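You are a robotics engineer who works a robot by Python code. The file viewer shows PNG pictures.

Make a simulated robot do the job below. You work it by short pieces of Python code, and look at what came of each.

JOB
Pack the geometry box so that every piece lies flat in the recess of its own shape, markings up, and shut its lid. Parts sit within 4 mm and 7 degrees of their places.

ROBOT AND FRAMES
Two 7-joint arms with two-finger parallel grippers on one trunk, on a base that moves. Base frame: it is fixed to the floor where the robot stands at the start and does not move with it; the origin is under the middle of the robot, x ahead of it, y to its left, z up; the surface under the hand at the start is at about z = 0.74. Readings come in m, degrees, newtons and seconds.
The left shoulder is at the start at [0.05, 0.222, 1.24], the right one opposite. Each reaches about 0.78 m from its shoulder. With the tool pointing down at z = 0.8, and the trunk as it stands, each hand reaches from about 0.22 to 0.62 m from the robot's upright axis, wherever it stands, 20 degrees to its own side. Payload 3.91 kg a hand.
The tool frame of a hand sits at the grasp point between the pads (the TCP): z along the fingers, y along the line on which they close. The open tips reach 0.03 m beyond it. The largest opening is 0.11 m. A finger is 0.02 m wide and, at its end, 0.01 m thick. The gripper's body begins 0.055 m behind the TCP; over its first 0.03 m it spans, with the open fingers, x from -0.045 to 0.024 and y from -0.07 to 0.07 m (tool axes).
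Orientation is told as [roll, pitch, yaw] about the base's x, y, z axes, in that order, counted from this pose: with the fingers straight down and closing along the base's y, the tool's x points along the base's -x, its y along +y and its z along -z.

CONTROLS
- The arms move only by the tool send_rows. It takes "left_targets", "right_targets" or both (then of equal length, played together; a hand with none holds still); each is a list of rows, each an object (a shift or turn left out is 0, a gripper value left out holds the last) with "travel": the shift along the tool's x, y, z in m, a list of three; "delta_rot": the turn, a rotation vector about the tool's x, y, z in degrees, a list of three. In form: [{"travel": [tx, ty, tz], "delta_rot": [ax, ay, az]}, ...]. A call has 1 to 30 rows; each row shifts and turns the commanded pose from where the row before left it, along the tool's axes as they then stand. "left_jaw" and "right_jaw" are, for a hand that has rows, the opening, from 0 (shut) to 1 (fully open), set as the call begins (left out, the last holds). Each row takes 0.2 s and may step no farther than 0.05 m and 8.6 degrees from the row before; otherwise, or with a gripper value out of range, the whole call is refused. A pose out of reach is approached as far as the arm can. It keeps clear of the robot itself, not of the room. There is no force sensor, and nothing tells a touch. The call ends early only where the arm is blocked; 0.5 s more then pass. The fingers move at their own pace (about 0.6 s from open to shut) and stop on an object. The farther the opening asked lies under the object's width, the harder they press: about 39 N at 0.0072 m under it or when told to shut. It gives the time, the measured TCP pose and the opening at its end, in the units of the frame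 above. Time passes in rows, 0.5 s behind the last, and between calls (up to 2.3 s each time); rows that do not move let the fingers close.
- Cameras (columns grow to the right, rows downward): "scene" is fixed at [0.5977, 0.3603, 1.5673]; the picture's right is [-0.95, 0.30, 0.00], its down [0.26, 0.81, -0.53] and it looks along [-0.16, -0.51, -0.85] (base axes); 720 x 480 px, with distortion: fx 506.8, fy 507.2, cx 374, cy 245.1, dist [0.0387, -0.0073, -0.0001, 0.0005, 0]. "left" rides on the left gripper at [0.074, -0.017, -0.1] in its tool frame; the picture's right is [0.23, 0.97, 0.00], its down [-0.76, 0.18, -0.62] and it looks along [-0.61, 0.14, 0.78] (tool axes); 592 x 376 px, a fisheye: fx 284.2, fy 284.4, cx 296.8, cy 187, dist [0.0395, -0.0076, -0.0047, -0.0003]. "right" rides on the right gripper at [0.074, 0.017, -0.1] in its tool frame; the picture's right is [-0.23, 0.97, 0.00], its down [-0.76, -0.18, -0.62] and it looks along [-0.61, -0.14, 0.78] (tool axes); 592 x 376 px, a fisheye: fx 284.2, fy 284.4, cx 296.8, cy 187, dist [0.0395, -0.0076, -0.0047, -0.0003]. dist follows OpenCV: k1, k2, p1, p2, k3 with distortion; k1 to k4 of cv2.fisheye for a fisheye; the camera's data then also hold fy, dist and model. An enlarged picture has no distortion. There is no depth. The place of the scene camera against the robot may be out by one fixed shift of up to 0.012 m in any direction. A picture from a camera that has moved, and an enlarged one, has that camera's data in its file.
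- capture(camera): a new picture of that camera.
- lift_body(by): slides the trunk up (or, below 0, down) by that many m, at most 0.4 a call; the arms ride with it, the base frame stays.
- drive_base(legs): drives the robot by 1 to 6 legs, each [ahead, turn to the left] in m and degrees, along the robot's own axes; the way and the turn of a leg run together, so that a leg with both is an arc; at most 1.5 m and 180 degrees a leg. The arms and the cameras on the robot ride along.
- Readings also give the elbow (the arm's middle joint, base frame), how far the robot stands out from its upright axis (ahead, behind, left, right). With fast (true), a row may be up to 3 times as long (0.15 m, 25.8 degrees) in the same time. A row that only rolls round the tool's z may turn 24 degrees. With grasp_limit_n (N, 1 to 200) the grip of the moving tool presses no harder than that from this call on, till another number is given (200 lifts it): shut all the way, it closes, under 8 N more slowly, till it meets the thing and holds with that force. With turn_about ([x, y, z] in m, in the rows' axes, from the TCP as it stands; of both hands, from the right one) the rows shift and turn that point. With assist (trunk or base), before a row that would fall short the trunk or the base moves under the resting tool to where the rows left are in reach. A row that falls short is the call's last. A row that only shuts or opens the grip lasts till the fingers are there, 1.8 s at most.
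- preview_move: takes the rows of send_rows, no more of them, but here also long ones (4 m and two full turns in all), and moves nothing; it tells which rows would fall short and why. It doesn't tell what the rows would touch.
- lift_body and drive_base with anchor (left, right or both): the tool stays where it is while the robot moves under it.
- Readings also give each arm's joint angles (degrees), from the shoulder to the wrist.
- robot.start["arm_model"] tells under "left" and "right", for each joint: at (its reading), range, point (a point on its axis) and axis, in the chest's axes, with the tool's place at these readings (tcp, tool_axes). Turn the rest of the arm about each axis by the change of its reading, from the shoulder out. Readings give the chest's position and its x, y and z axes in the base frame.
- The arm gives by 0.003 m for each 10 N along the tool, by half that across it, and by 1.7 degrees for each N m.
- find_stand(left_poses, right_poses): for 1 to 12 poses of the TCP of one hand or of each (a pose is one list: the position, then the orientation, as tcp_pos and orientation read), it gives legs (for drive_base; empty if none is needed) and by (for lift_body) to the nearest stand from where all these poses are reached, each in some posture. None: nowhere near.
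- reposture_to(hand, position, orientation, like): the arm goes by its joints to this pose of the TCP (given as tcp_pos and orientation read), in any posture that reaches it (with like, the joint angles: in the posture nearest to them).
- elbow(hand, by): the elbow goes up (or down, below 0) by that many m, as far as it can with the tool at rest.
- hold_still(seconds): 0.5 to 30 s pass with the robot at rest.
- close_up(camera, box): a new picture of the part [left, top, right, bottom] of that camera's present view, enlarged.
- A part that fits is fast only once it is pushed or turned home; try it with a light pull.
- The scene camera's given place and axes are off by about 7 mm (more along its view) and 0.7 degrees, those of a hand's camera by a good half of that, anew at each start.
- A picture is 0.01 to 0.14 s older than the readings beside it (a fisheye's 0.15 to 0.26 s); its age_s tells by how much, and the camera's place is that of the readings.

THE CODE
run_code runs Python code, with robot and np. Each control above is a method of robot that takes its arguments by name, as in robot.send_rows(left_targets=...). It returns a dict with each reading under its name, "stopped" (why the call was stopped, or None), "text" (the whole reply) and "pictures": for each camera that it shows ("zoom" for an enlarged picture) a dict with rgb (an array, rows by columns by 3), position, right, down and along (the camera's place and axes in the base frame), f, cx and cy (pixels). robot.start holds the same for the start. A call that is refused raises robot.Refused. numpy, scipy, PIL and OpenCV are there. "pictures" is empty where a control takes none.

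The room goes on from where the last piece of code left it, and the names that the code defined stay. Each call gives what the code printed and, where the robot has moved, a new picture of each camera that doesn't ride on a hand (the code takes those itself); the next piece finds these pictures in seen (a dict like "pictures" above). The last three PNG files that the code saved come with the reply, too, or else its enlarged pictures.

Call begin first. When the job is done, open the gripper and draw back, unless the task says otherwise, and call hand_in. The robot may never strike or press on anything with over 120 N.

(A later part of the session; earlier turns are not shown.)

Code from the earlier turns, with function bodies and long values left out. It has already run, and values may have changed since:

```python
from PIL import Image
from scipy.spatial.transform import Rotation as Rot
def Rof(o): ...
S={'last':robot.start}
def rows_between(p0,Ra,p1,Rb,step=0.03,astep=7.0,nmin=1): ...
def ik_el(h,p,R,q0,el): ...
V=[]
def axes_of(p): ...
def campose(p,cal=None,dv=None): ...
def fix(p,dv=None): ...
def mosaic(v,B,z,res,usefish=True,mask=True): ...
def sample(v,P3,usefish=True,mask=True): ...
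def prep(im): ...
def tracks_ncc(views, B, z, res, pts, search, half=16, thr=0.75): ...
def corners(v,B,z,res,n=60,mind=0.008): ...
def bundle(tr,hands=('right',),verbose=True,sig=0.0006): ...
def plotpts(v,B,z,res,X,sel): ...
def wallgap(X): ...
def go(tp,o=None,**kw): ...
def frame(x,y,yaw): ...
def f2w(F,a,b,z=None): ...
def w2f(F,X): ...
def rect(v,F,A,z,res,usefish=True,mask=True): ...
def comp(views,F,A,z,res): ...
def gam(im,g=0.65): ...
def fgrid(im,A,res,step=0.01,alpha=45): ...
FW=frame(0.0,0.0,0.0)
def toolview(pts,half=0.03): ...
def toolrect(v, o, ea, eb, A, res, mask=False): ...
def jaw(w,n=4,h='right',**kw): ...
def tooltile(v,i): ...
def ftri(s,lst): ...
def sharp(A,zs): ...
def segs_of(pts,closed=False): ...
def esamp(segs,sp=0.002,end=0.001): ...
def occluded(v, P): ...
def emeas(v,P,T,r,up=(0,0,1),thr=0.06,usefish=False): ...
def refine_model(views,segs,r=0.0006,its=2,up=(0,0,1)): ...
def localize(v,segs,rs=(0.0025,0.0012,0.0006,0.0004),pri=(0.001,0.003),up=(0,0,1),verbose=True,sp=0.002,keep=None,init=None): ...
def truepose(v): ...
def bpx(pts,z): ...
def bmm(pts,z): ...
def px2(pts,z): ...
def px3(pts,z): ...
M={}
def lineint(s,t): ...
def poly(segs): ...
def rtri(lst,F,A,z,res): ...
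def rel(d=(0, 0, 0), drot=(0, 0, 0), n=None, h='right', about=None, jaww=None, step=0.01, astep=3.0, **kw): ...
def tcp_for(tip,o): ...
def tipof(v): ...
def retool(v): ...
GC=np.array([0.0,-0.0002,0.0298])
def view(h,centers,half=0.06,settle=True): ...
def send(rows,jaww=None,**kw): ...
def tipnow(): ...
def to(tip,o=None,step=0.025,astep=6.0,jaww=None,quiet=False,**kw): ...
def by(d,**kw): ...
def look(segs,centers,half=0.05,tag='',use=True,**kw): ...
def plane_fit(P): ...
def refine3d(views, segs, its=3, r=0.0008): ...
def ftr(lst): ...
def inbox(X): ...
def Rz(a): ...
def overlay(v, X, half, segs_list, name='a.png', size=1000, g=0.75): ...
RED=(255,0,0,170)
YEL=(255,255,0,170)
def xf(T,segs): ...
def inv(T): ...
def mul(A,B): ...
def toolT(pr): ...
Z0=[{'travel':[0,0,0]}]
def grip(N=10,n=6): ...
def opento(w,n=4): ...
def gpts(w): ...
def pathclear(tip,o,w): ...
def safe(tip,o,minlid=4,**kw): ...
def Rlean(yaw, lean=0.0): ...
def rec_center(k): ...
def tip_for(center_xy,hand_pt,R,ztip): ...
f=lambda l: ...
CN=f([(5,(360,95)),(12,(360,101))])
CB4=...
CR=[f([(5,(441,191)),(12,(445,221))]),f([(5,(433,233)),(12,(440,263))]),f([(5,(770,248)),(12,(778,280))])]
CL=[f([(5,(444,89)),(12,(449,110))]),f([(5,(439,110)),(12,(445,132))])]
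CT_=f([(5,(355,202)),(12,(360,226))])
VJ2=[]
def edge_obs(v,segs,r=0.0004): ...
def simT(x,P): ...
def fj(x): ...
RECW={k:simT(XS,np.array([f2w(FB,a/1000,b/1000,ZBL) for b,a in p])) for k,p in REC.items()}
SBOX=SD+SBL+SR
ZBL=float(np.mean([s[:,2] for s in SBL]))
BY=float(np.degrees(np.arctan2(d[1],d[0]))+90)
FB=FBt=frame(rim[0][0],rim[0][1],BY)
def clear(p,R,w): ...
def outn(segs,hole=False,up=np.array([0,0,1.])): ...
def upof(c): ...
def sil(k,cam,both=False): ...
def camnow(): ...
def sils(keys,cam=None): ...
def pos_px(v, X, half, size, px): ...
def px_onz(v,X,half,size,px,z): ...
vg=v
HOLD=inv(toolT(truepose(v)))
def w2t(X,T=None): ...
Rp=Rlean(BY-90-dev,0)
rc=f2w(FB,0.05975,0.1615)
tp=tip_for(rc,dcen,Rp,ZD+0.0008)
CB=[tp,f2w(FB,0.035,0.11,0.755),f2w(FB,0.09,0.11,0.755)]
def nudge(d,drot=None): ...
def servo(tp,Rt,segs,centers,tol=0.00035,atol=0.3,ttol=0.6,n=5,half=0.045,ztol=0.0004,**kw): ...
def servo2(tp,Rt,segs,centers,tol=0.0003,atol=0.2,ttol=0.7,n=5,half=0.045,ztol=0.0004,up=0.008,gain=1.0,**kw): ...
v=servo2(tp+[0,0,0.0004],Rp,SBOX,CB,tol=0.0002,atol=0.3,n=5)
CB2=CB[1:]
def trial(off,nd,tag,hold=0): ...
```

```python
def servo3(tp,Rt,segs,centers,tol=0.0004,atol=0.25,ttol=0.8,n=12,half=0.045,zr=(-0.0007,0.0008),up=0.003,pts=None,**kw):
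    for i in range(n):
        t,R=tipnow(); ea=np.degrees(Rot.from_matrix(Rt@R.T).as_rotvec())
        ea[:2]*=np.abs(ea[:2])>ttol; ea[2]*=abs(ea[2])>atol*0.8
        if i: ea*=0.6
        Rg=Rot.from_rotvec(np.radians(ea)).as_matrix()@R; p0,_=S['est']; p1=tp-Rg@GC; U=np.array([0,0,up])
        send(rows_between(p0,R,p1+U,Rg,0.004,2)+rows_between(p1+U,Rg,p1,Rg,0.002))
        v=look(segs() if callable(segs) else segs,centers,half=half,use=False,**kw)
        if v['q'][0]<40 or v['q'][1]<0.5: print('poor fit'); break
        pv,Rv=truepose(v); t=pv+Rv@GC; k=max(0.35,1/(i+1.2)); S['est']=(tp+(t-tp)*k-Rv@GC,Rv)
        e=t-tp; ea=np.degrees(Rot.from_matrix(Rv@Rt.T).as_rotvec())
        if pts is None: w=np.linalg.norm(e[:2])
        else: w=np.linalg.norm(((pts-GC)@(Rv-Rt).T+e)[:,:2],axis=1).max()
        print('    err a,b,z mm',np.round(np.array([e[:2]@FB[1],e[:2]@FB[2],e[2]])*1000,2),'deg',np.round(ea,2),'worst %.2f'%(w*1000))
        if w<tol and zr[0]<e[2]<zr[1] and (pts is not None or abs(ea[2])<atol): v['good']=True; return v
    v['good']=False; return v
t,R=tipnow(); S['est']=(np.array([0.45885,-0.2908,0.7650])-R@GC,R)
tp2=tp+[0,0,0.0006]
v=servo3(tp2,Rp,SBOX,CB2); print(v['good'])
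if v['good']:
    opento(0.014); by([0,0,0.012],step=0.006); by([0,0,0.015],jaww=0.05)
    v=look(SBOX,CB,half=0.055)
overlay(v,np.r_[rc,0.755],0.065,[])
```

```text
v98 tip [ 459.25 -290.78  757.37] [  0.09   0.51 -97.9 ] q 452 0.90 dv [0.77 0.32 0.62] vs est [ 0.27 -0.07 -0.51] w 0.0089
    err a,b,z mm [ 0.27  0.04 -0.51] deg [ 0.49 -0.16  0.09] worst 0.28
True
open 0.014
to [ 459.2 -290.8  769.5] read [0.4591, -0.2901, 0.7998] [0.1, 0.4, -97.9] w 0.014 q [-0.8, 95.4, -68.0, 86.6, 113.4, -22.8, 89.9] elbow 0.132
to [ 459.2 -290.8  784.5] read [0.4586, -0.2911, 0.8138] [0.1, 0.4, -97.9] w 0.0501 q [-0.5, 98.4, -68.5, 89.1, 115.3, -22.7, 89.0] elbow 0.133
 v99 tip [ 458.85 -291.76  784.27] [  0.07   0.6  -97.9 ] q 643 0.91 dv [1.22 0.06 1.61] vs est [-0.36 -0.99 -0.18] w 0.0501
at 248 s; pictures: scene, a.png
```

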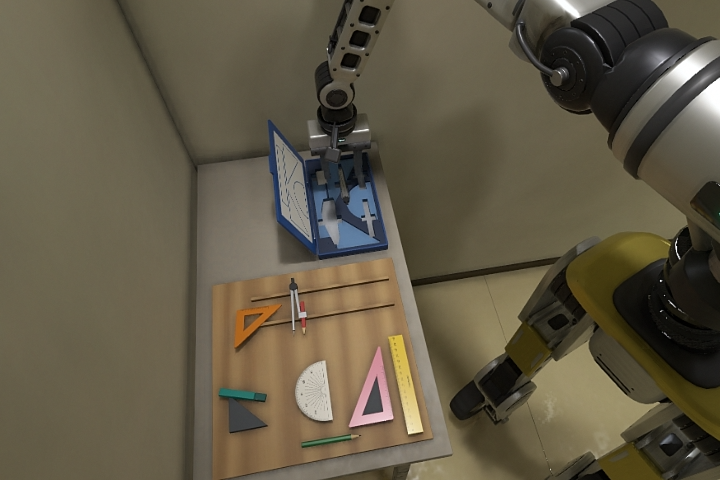

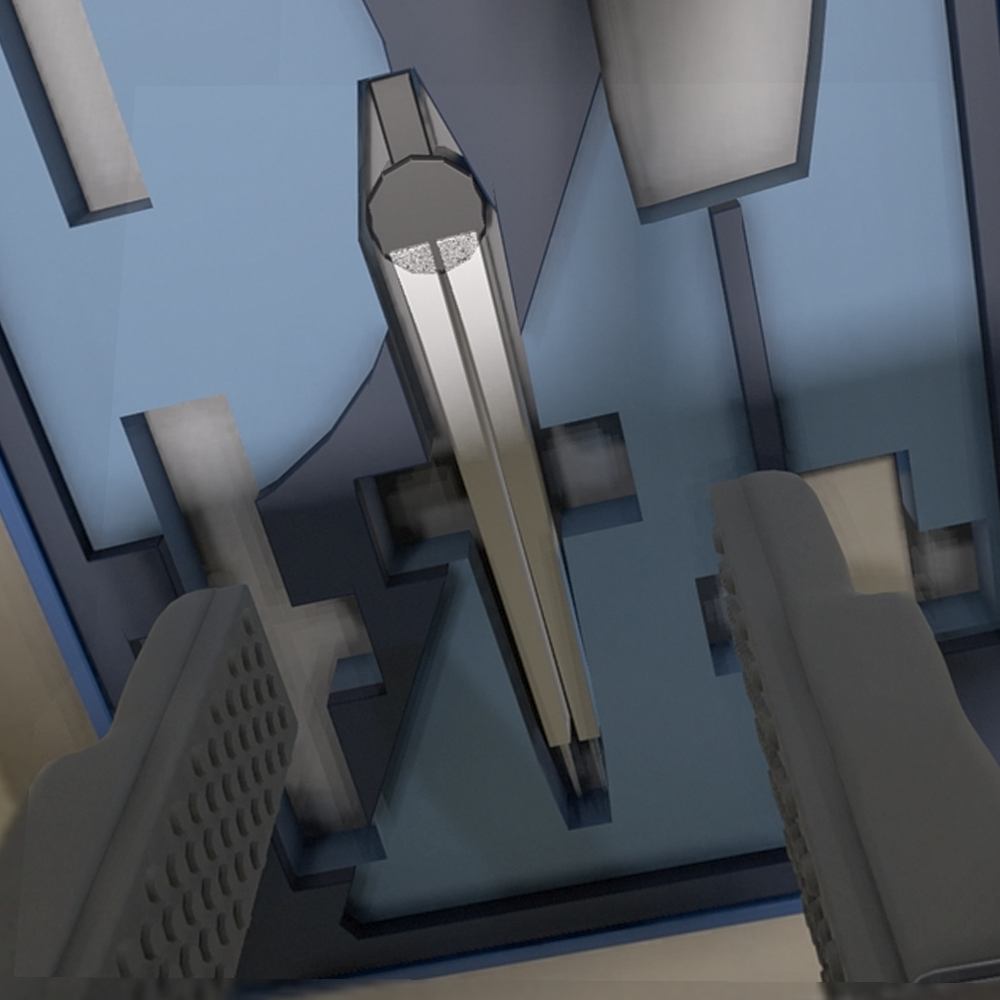

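```python
ptip=np.array([0.5671,0.1914,0.7495]); prear=np.array([0.6578,0.1770,0.7495]); pc=(ptip+prear)/2; pd=(ptip-prear)/np.linalg.norm(ptip-prear); pyaw=np.degrees(np.arctan2(pd[1],pd[0])); print(pyaw)
g=pc+pd*0.009; pn=np.cross([0,0,1],pd)
PM=[np.array([prear+s*pn*0.002+[0,0,0.0035],prear+pd*0.076+s*pn*0.002+[0,0,0.0035]]) for s in (1,-1)]+[np.array([prear+pn*0.002+[0,0,0.0035],prear-pn*0.002+[0,0,0.0035]]),np.array([ptip,ptip-pd*0.004])]
safe([0.47,-0.13,0.82],[0,0,-60],jaww=0.017); safe([0.53,0.0,0.82],[0,0,30]); safe([0.59,0.14,0.81],[0,0,120]); safe([g[0],g[1],0.785],[0,0,pyaw])
CP=[[0.615,0.125,0.755],[0.625,0.18,0.752],[0.53,0.15,0.755]]
KP=['prot','pink','ruler']
v=look(sils(KP),CP,half=0.045)
to([g[0],g[1],0.760],[0,0,pyaw],step=0.008); v=look(sils(KP),CP,half=0.045)
to([g[0],g[1],0.7478],[0,0,pyaw],step=0.004); v=look(sils(KP),CP,half=0.045)
overlay(v,pc,0.06,[(PM+M['prot']+M['pink'],RED)])
```

```text
170.97872144702632
clear {'lid': 45.0, 'side': 65, 'back': 229}
to [ 470. -130.  820.] read [0.4712, -0.1279, 0.8495] [-0.3, -0.2, -60.0] w 0.0173 q [-1.5, 97.6, -52.3, 119.1, 64.6, -40.7, 112.4] elbow 0.135
clear {'lid': 59.6, 'side': 211, 'back': 192}
to [530.   0. 820.] read [0.529, 0.0015, 0.8483] [0.0, 0.2, 30.1] w 0.0173 q [15.7, 68.5, -47.8, 116.9, 56.4, -74.5, 28.3] elbow 0.174
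clear {'lid': 102.7, 'side': 357, 'back': 160}
to [590. 140. 810.] read [0.5908, 0.1409, 0.838] [0.5, 0.2, 120.3] w 0.0173 q [41.6, 42.2, -66.7, 98.7, 54.4, -84.0, -54.1] elbow 0.292
clear {'lid': 179.5, 'side': 463, 'back': 115}
to [603.6 185.6 785. ] read [0.6039, 0.1885, 0.8129] [0.6, -0.1, 171.2] w 0.0173 q [48.3, 33.5, -76.3, 87.6, 56.0, -78.8, -102.8] elbow 0.342
 v100 tip [604.83 186.41 783.39] [  0.42   0.07 171.05] q 167 1.00 dv [ 0.8  -0.28  0.41] vs est [ 1.27  0.8  -1.61] w 0.0173
to [603.6 185.6 760. ] read [0.6014, 0.1871, 0.7907] [-0.1, 0.1, 171.0] w 0.0173 q [46.4, 32.6, -76.9, 84.8, 54.6, -75.4, -103.5] elbow 0.345
 v101 tip [602.3  185.38 760.65] [ -0.1    0.17 170.96] q 139 1.00 dv [0.63 0.4  0.27] vs est [-1.26 -0.23  0.65] w 0.0173
to [603.6 185.6 747.8] read [0.6047, 0.1869, 0.7769] [-0.2, -0.5, 170.9] w 0.0173 q [45.6, 31.3, -77.1, 81.3, 54.7, -73.5, -105.2] elbow 0.352
 v102 tip [604.35 185.83 746.7 ] [ -0.2   -0.4  170.92] q 117 1.00 dv [ 1.09 -0.62 -0.35] vs est [ 0.79  0.22 -1.1 ] w 0.0173
at 264 s; pictures: scene, a.png
```

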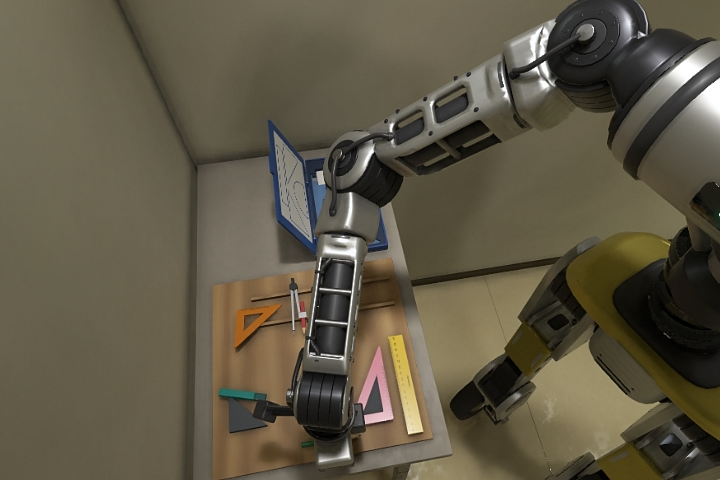

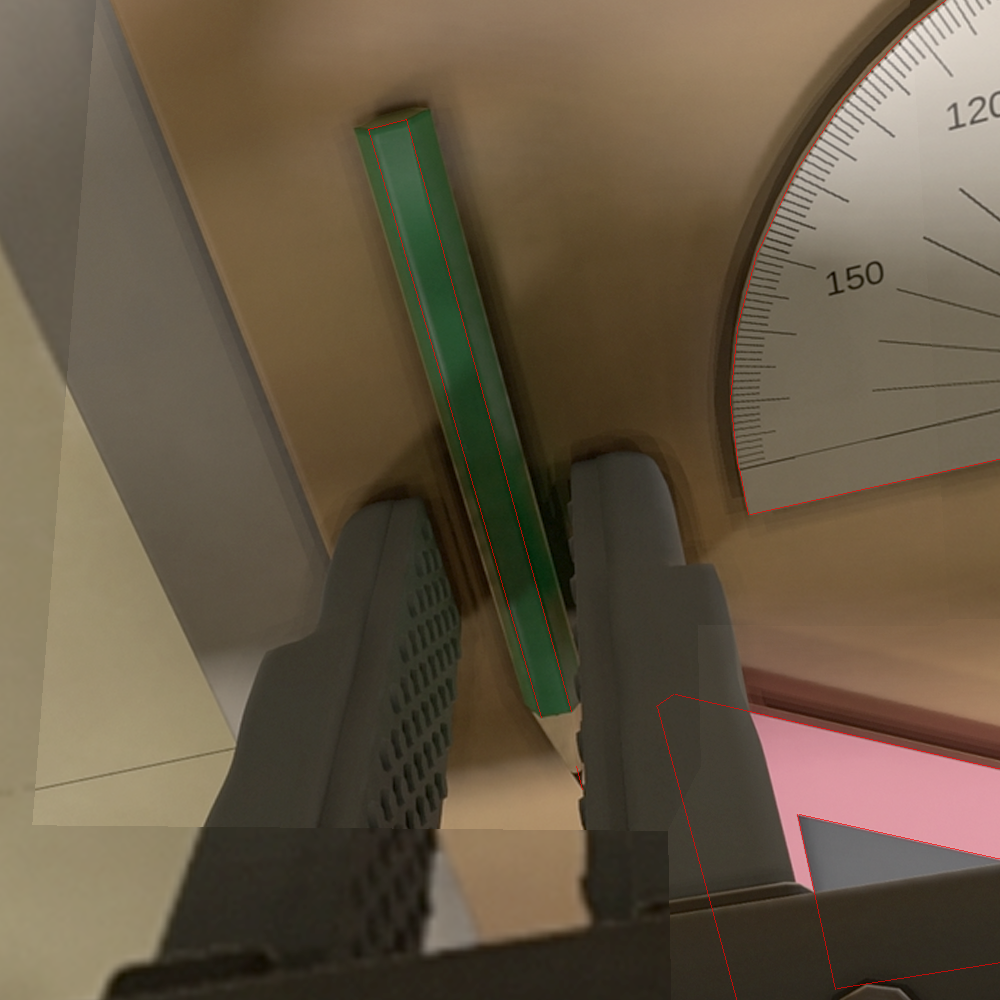

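```python
def grab_check(keys,centers,model,Xc,half,N=8,lift=0.02):
    global HOLD,vg
    grip(N)
    v=look(sils(keys),centers,half=0.045); vg=v; HOLD=inv(toolT(truepose(v)))
    I1=overlay(v,Xc,half,[(model,RED)],None,900)
    by([0,0,lift],step=0.005)
    return hand_check(model,Xc,half,I1)
def hand_check(model,Xc,half,I1=None,name='a.png'):
    p,R=S['est']; v=view('right',[p+R@w2t(Xc)],half=half); v['dv']=np.zeros(6); print('w',v['w'])
    Tm=mul(toolT(truepose(v)),HOLD)
    I2=overlay(v,Tm[0]@Xc+Tm[1],half,[(xf(Tm,model),RED)],None,900)
    (I2 if I1 is None else Image.fromarray(np.hstack([I1,I2]))).save(name); return v
v=grab_check(KP,CP,PM,pc-pd*0.01,0.05)
```

```text
grip 0.0076
 v103 tip [604.11 185.12 746.61] [ -0.14  -0.34 170.93] q 122 1.00 dv [ 0.58 -1.37  0.25] vs est [-0.24 -0.71 -0.08] w 0.0076
to [604.1 185.1 766.6] read [0.604, 0.1863, 0.7975] [-0.3, -0.4, 170.9] w 0.0076 q [46.9, 32.9, -76.3, 85.2, 55.6, -76.4, -103.9] elbow 0.346
w 0.0076
at 268 s; pictures: scene, a.png
```

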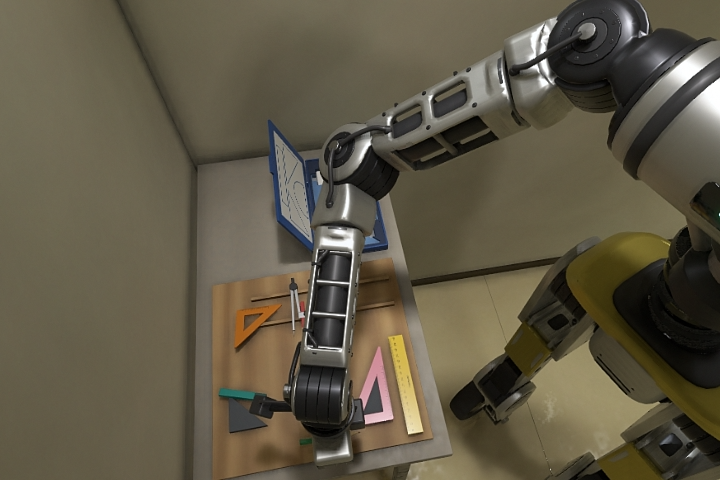

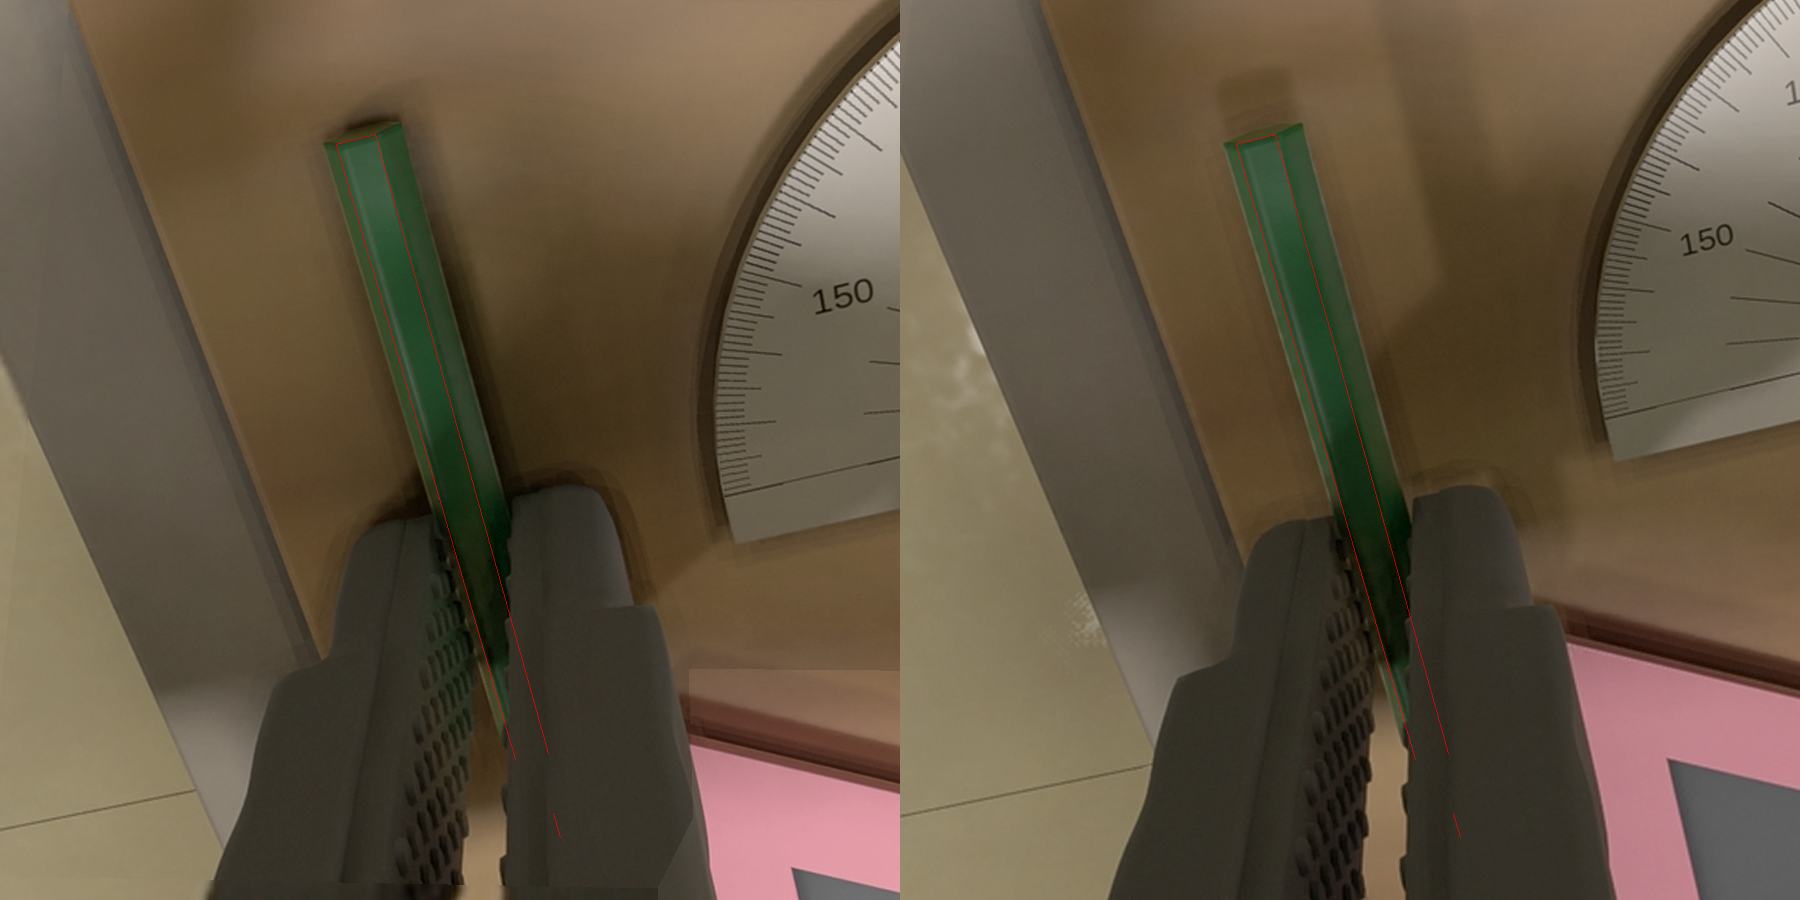

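```python
ph=w2t(pc); print(ph*1000,w2t(prear)*1000,w2t(ptip)*1000); ph[1]=GC[1]
Rp=Rlean(BY-90,0); rc=f2w(FB,0.0229,0.0680); tp=tip_for(rc,ph,Rp,ZBL+0.0016); print(inbox(tp))
safe([0.58,0.13,0.82],[0,0,100]); safe([0.53,0.0,0.82],[0,0,10]); safe([0.47,-0.12,0.82],[0,0,-70]); safe(tp+[0,0,0.04],Rp)
safe(tp+[0,0,0.012],Rp,step=0.012)
CB=[f2w(FB,0.025,0.04,0.755),f2w(FB,0.08,0.05,0.755)]
v=look(SBOX,CB,half=0.05)
to(tp+[0,0,0.006],Rp,step=0.003,quiet=True); v=look(SBOX,CB,half=0.05)
v=servo3(tp,Rp,SBOX,CB,half=0.05,atol=0.3); print(v['good'])
Tm=mul(toolT(truepose(v)),HOLD)
overlay(v,np.r_[rc,0.755],0.055,[(SBOX,YEL),(xf(Tm,PM),RED)])
```

```text
[ 8.3631 -0.6179 26.8632] [54.2803 -0.6559 26.5931] [-37.5541  -0.5799  27.1334]
[ 76.4  22.9 755.4]
clear {'lid': 178.0, 'side': 448, 'back': 114}
to [580. 130. 820.] read [0.5804, 0.1298, 0.85] [-0.2, 0.1, 99.9] w 0.0076 q [38.3, 44.6, -62.7, 103.6, 53.5, -86.1, -33.5] elbow 0.28
clear {'lid': 95.2, 'side': 356, 'back': 167}
to [530.   0. 820.] read [0.5304, 0.0006, 0.8507] [0.0, -0.2, 9.9] w 0.0076 q [11.7, 67.2, -42.8, 117.2, 55.5, -76.0, 47.5] elbow 0.168
clear {'lid': 59.9, 'side': 226, 'back': 203}
to [ 470. -120.  820.] read [0.468, -0.119, 0.8491] [0.2, 0.1, -70.2] w 0.0076 q [-10.0, 97.9, -44.8, 120.1, 63.1, -39.6, 125.3] elbow 0.136
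clear {'lid': 62.7, 'side': 152, 'back': 233}
to [ 433.8 -202.4  795.4] read [0.4323, -0.2026, 0.8259] [0.2, 0.2, -97.6] w 0.0076 q [-12.3, 103.0, -58.7, 110.5, 69.5, -19.3, 141.2] elbow 0.139
clear {'lid': 80.3, 'side': 152, 'back': 272}
to [ 433.8 -202.4  767.4] read [0.4322, -0.202, 0.7985] [0.1, 0.0, -97.3] w 0.0076 q [-12.3, 97.1, -57.7, 106.2, 66.7, -21.5, 141.1] elbow 0.136
 v105 tip [ 434.08 -202.27  769.22] [  0.05   0.12 -97.33] q 454 0.76 dv [ 0.98 -0.59 -0.16] vs est [0.32 0.13 1.86] w 0.0076
 v106 tip [ 433.93 -202.79  760.74] [  0.09   0.25 -97.79] q 455 0.77 dv [ 0.59 -0.8   0.63] vs est [ 0.18 -0.4  -0.61] w 0.0076
 v107 tip [ 433.72 -202.46  755.57] [  0.05   0.27 -97.78] q 439 0.77 dv [ 0.51 -0.79 -0.62] vs est [-0.03 -0.07  0.21] w 0.0076
    err a,b,z mm [-0.03  0.07  0.21] deg [ 0.26 -0.09 -0.11] worst 0.08
True
at 283 s; pictures: scene, a.png
```

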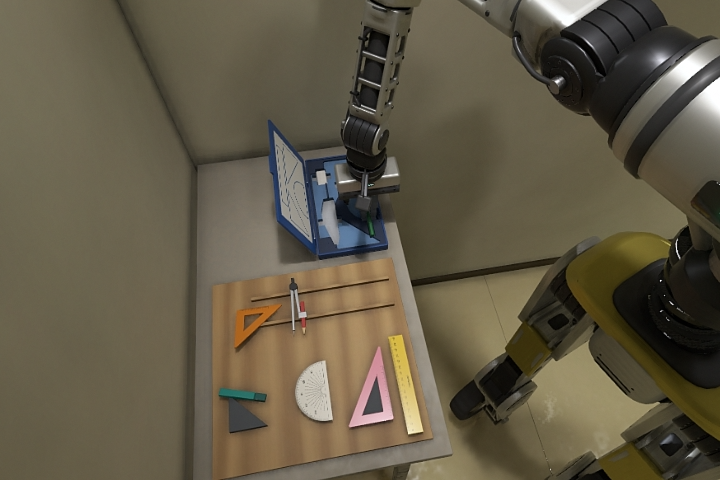

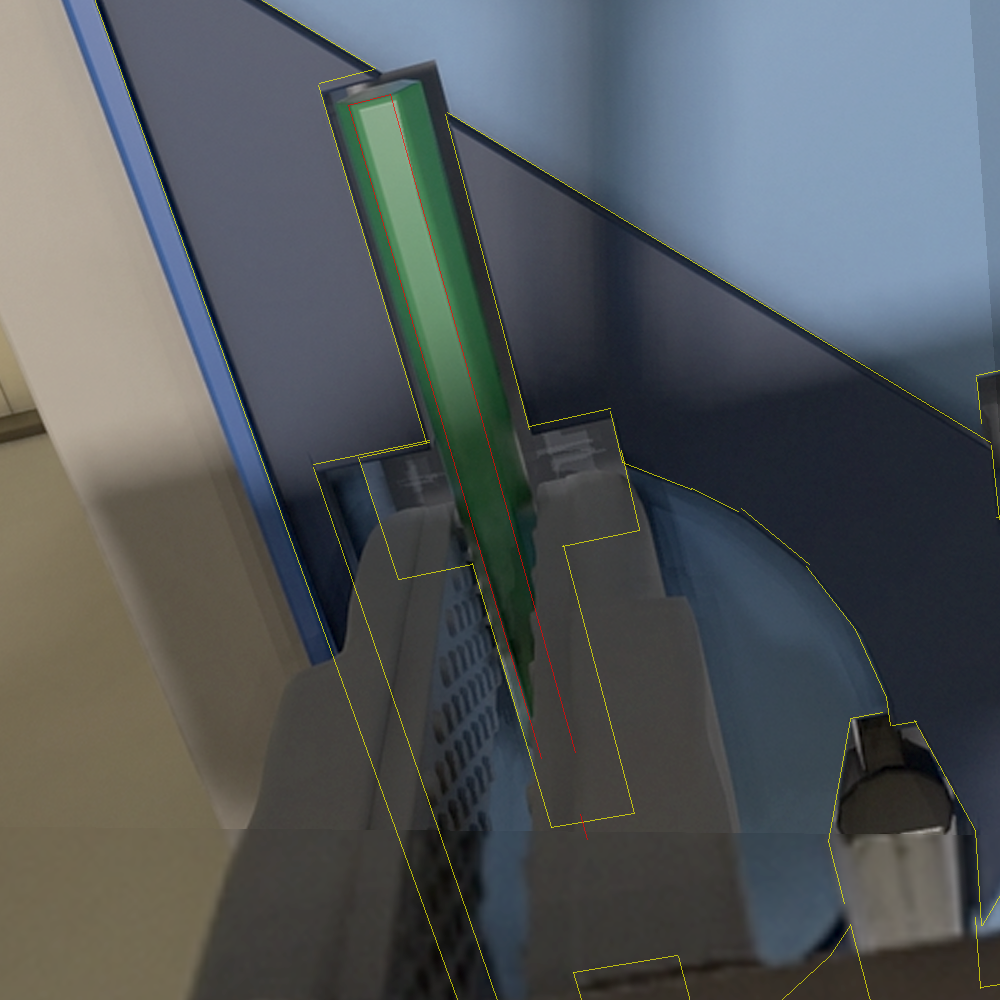

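```python
opento(0.011); by([0,0,0.012],step=0.006); by([0,0,0.015],jaww=0.05)
v=look(SBOX,CB+[np.r_[rc,0.755]+np.r_[FB[2]*0.015,0]],half=0.055)
overlay(v,np.r_[rc,0.755],0.06,[])
```

```text
open 0.0106
to [ 433.7 -202.4  767.5] read [0.433, -0.2012, 0.7959] [0.2, 0.1, -97.9] w 0.0106 q [-12.1, 96.6, -57.8, 106.0, 66.4, -21.7, 141.7] elbow 0.135
to [ 433.7 -202.4  782.5] read [0.4339, -0.2009, 0.8101] [0.2, 0.1, -97.9] w 0.0497 q [-12.0, 99.9, -58.2, 108.4, 67.7, -20.8, 141.9] elbow 0.135
 v108 tip [ 434.05 -202.    782.25] [  0.12   0.13 -97.84] q 566 0.81 dv [0.31 0.39 0.01] vs est [ 0.33  0.44 -0.28] w 0.0497
at 286 s; pictures: scene, a.png
```

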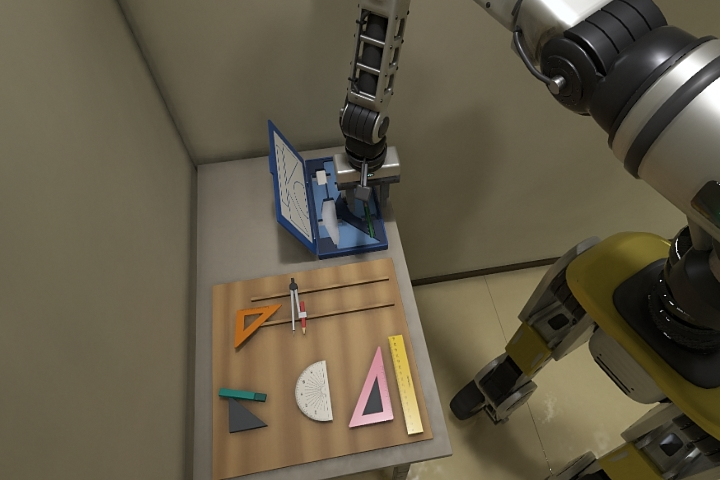

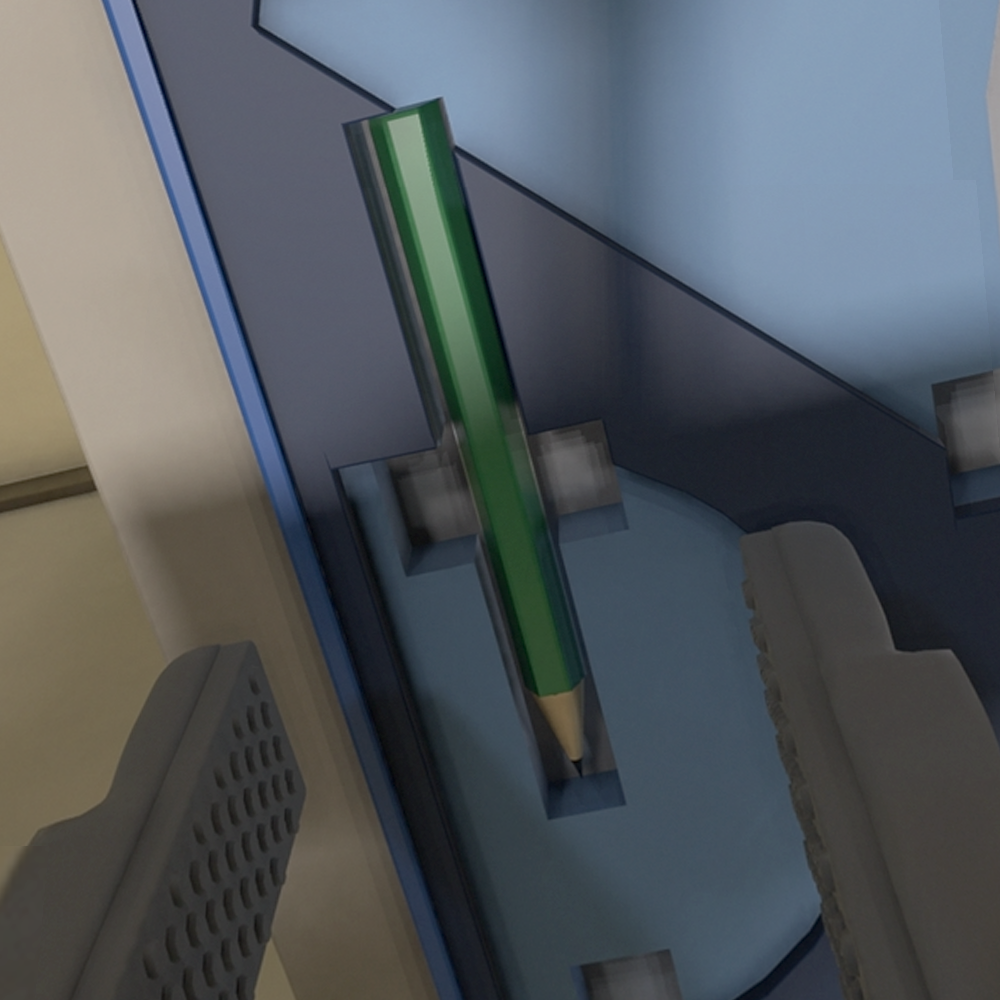

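```python
def px4(pts,z): return [np.array([0.645-r*0.00012,0.02-c*0.00012,z]) for c,r in pts]
VC=[V[i] for i in (0,2,3,5,7,8,9,10,11,12,13)]+VJ2
for v in VJ2: pass
leg=segs_of([CL[0],np.array([0.6163,-0.0800,0.759]),np.array([0.6117,-0.0775,0.7592]),CL[1]],True); leg=[leg[0],leg[2],leg[3]]
leg,_=refine3d(VC,leg,r=0.0005)
red=segs_of([CR[0],CR[2],np.array([0.5990,-0.0517,0.7609]),CR[1]],True)
red=[np.array([red[0][0],red[0][0]+(red[0][1]-red[0][0])*0.33]),np.array([red[0][0]+(red[0][1]-red[0][0])*0.62,red[0][1]]),red[1],np.array([red[2][0],red[2][0]+(red[2][1]-red[2][0])*0.37]),np.array([red[2][0]+(red[2][1]-red[2][0])*0.67,red[2][1]]),red[3]]
red,_=refine3d(VC,red,r=0.0005); blk,_=refine3d(VC,segs_of(CB4,True),r=0.0005)
print(np.array(leg)*1000,np.array(red)*1000,np.array(blk)*1000)
A3=(0.585,0.645,-0.02,0.12); f=lambda l: rtri(l,FW,A3,0.760,0.00012)
I=[np.array(fgrid(gam(rect(V[i],FW,(0.595,0.63,0.07,0.115),0.760,0.00008)[0],0.6),(0.595,0.63,0.07,0.115),0.00008,0.005)) for i in (0,5,63,64,65,66)]
Image.fromarray(np.vstack([np.hstack(I[:3]),np.hstack(I[3:])])).save('a.png')
```

```text
res 0.05514910522078087 n 1000 plane [ 0.063  -0.0102  0.719 ]
res 0.06035385116082148 n 480 plane [-0.0392 -0.0099  0.7841]
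res 0.031564943284823066 n 280 plane [0.0068 0.0015 0.7573]
[[[629.63    -5.7034 758.6756]
  [616.799  -80.0876 758.6294]]

 [[611.9619 -77.5522 758.2989]
  [626.2478  -4.939  758.4548]]

 [[626.1982  -4.8793 758.4511]
  [629.3893  -5.6115 758.6595]]] [[[613.6742  -4.6853 760.1419]
  [610.907  -20.5771 760.4074]]

 [[608.5857 -34.5652 760.6367]
  [604.839  -52.7615 760.9633]]

 [[605.0518 -52.7733 760.9551]
  [599.0206 -51.589  761.1796]]

 [[599.0708 -51.7124 761.1789]
  [602.1543 -33.9388 760.8824]]

 [[604.5185 -19.5042 760.6471]
  [607.2506  -3.649  760.3833]]

 [[607.4387  -3.4657 760.3741]
  [613.5393  -4.5499 760.1459]]] [[[615.0682 -22.98   761.4297]
  [613.7588 -34.0388 761.4042]]

 [[613.7824 -33.797  761.4047]
  [599.5405 -31.9871 761.3113]]

 [[599.2536 -32.0467 761.3092]
  [600.7093 -20.9224 761.3359]]

 [[600.788  -20.8419 761.3365]
  [614.9347 -22.8319 761.4291]]]
at 286 s; pictures: a.png
```

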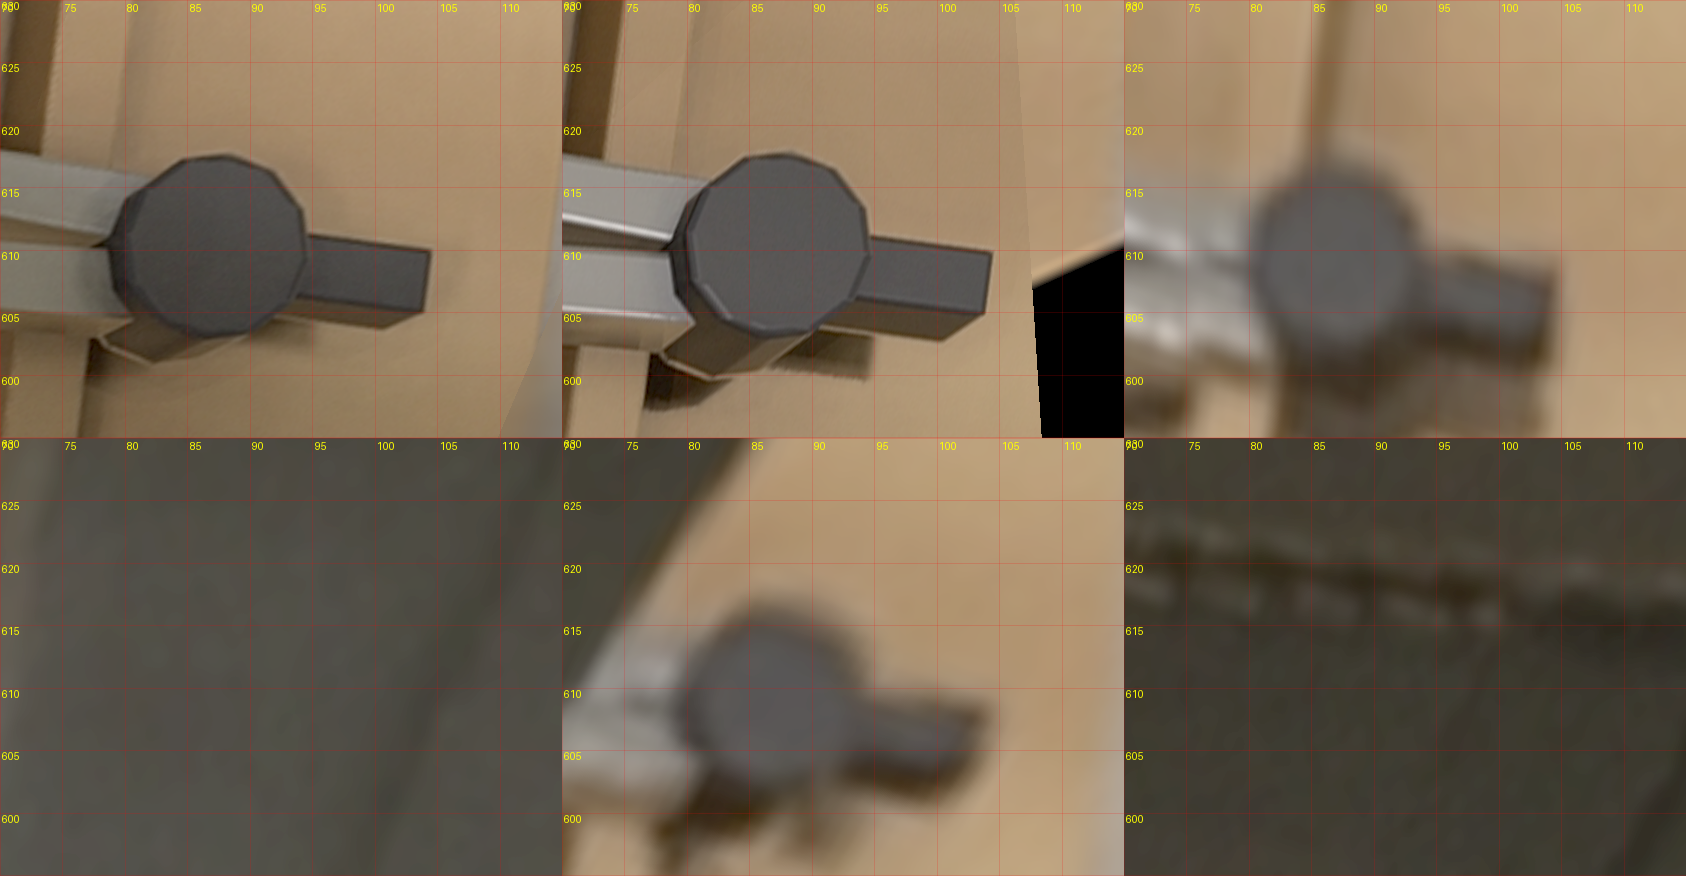

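```python
from scipy.optimize import minimize
from scipy.spatial import ConvexHull
def clearances(P2,R2):
    H=ConvexHull(R2).equations; return -(P2@H[:,:2].T+H[:,2]).max(1),-(P2@H[:,:2].T+H[:,2]).max(0)
def bestfit(P,Rw,ang0):
    P2=np.array(P)[:,:2]; R2=np.array(Rw)[:,:2]; c=P2.mean(0); H=ConvexHull(R2).equations
    def tr(x): return (P2-c)@Rz(x[2])[:2,:2].T+x[:2]/1000
    def cost(x):
        d=-(tr(x)@H[:,:2].T+H[:,2]).max(0)*1000; return np.log(np.sum(np.exp(-d*6)))/6
    hc=lambda Q:(Q.max(0)+Q.min(0))/2
    x0=np.r_[0,0,ang0]; x0[:2]=(hc(R2)-hc(tr(x0)))*1000
    s=minimize(cost,x0,method='Nelder-Mead',options=dict(xatol=1e-3,fatol=1e-5,maxiter=4000,initial_simplex=np.vstack([x0,x0+np.eye(3)*2])))
    x=s.x; print('turn',x[2],'edge clearances',np.round(-(tr(x)@H[:,:2].T+H[:,2]).max(0)*1000,2))
    R=Rz(x[2]); return R,np.r_[x[:2]/1000,0]-R@np.r_[c,0]
hcen=np.array([0.6103,-0.0869,0.760]); head=[hcen+0.0073*np.array([np.cos(a),np.sin(a),0]) for a in np.radians(np.arange(0,360,30)+7)]
hend=[np.array([0.6098,-0.1043,0.760]),np.array([0.6050,-0.1037,0.760])]
CH=np.array([CN,CT_,CT_+[-0.001,0,0],leg[0][0],red[2][1],red[4][1],blk[2][0],blk[2][1]]+head+hend)
TC=bestfit(CH,RECW['compass'],180)
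CM=leg+red+blk+segs_of(head,True)+[np.array(hend)]
d1=leg[0][0]-leg[0][1]; d2=red[4][1]-red[3][0]; a1=np.degrees(np.arctan2(d1[1],d1[0])); a2=np.degrees(np.arctan2(d2[1],d2[0])); print(a1,a2)
cy=(a1+a2)/2-180; u=-np.array([np.cos(np.radians(cy)),np.sin(np.radians(cy)),0]); nn=np.array([u[1],-u[0],0])
o1=leg[0][0]@nn; o2=red[3][0]@nn; print('width',(o1-o2)*1000,'block end',blk[2][0]@u*1000,'red end',red[3][0]@u*1000,'head',hcen@u*1000)
g=nn*(o1+o2)/2+u*(blk[2][0]@u-0.0135); g[2]=0.7555; print(g,cy,inbox(TC[0]@g+TC[1]),clear(tcp_for(g,[0,0,cy]),Rof([0,0,cy]),0.03))
safe([0.48,-0.09,0.82],[0,0,-97],jaww=0.030); safe([g[0],g[1],0.79],[0,0,cy])
CC=[[0.612,-0.02,0.76],[0.685,-0.04,0.755],[0.61,-0.085,0.76],[0.50,-0.15,0.757]]
BGf=lambda: sils(['orange'])+leg+red+blk
v=look(BGf(),CC,half=0.045)
to([g[0],g[1],0.767],[0,0,cy],step=0.008); v=look(BGf(),CC[:3],half=0.045)
overlay(v,g,0.06,[(CM+M['orange'],RED)])
```

```text
turn 179.5936309655567 edge clearances [1.05 0.89 0.96 1.26 0.94 0.99 0.93 1.09 1.1  1.06]
80.2129434966814 80.341478479047
width 22.350225645273667 block end 69.61639081801141 red end 50.20227472948695 head 17.41653152273621
[ 0.6111 -0.0478  0.7555] -99.72278901213579 [ 73.6  97.6 755.5] {'lid': 50.6, 'side': 329, 'back': 116}
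clear {'lid': 66.3, 'side': 152, 'back': 241}
to [480. -90. 820.] read [0.478, -0.0884, 0.8497] [-0.1, -0.5, -96.9] w 0.0317 q [-2.8, 91.2, -45.6, 121.8, 60.2, -50.3, 154.4] elbow 0.136
clear {'lid': 21.5, 'side': 269, 'back': 116}
to [611.1 -47.8 790. ] read [0.6093, -0.046, 0.8199] [-0.2, -0.2, -99.6] w 0.0313 q [18.2, 60.7, -41.0, 94.0, 59.8, -74.4, 137.8] elbow 0.192
 v109 tip [609.89 -46.47 788.75] [ -0.22  -0.02 -99.5 ] q 278 0.85 dv [-0.07  0.86 -1.31] vs est [-1.19  1.3  -1.25] w 0.0315
to [611.1 -47.8 767. ] read [0.6119, -0.0468, 0.7962] [0.0, -0.2, -100.0] w 0.0332 q [17.5, 58.4, -41.8, 90.2, 58.1, -71.8, 136.6] elbow 0.199
 v110 tip [611.56 -48.25 766.77] [  0.08   0.01 -99.85] q 277 0.87 dv [-0.84 -0.38 -0.11] vs est [ 0.48 -0.48 -0.23] w 0.0316
at 292 s; pictures: scene, a.png
```

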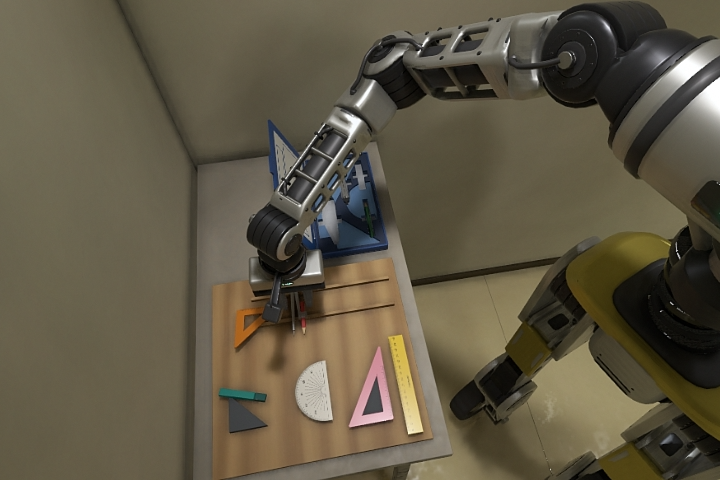

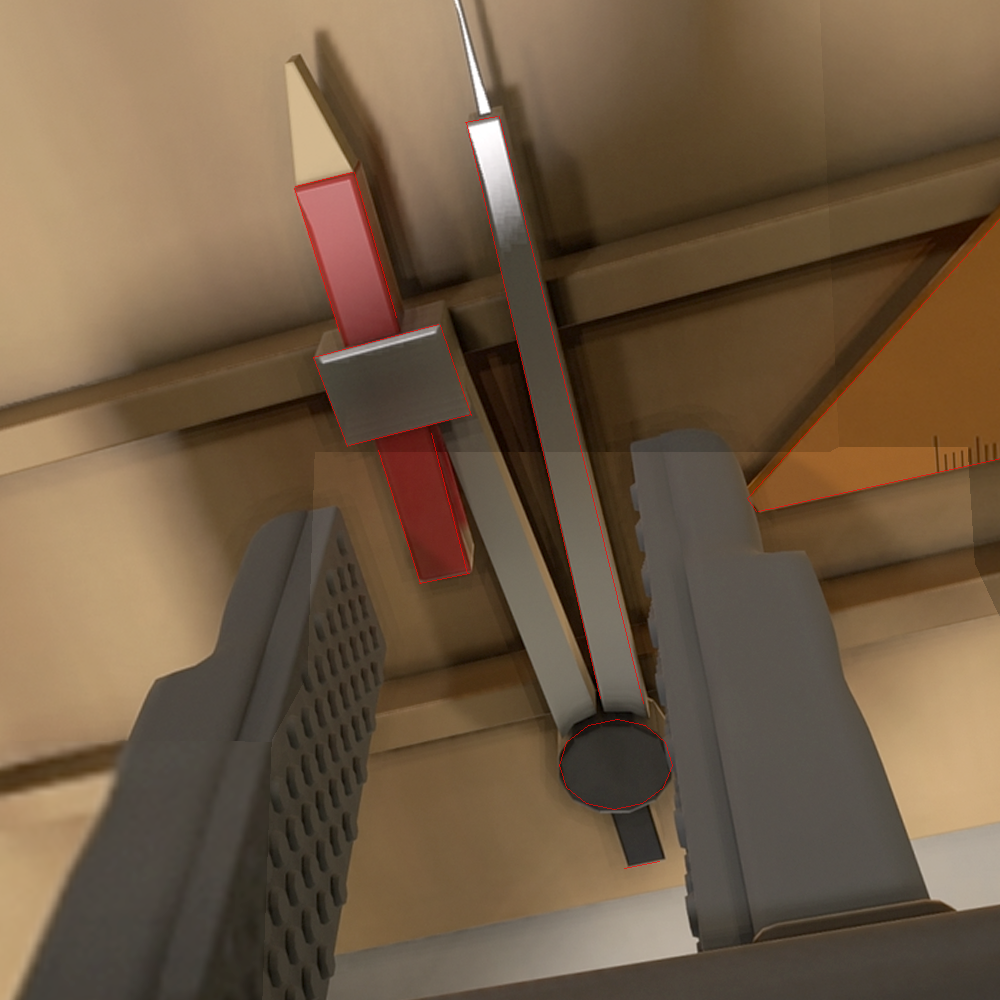

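```python
to([g[0],g[1],0.7550],[0,0,cy],step=0.004); v=look(BGf(),CC[:3],half=0.045)
t,_=tipnow()
if abs(t[2]-0.755)>0.0008 or np.linalg.norm(t[:2]-g[:2])>0.001:
    to([g[0],g[1],0.7550],[0,0,cy],step=0.004); v=look(BGf(),CC[:3],half=0.045)
grip(8)
v=look(leg+red+blk,CC[:3],half=0.045,use=False); vg=v; HOLD=inv(toolT(truepose(v)))
I1=overlay(v,g+[0,0.015,0.004],0.055,[(CM+M['orange'],RED)],None,900)
by([0,0,0.02],step=0.005)
v=hand_check(CM,g+[0,0.015,0.004],0.055,I1)
```

```text
to [611.1 -47.8 755. ] read [0.6117, -0.0478, 0.7859] [0.0, -0.2, -100.0] w 0.0312 q [17.3, 57.1, -42.2, 88.0, 57.3, -70.6, 135.8] elbow 0.208
 v111 tip [611.55 -48.62 754.88] [  0.    -0.05 -99.83] q 274 0.88 dv [-0.42 -0.44  0.38] vs est [ 0.46 -0.85 -0.12] w 0.0312
grip 0.0223
 v112 tip [610.99 -48.66 754.85] [  0.06  -0.15 -99.85] q 82 0.83 dv [-0.89 -0.42  0.33] vs est [-0.56 -0.04 -0.04] w 0.0223
to [611.5 -48.6 774.9] read [0.6103, -0.0485, 0.8061] [0.0, -0.2, -100.1] w 0.0223 q [17.4, 59.5, -41.0, 91.8, 58.7, -72.8, 137.1] elbow 0.199
w 0.0223
at 299 s; pictures: scene, a.png
```

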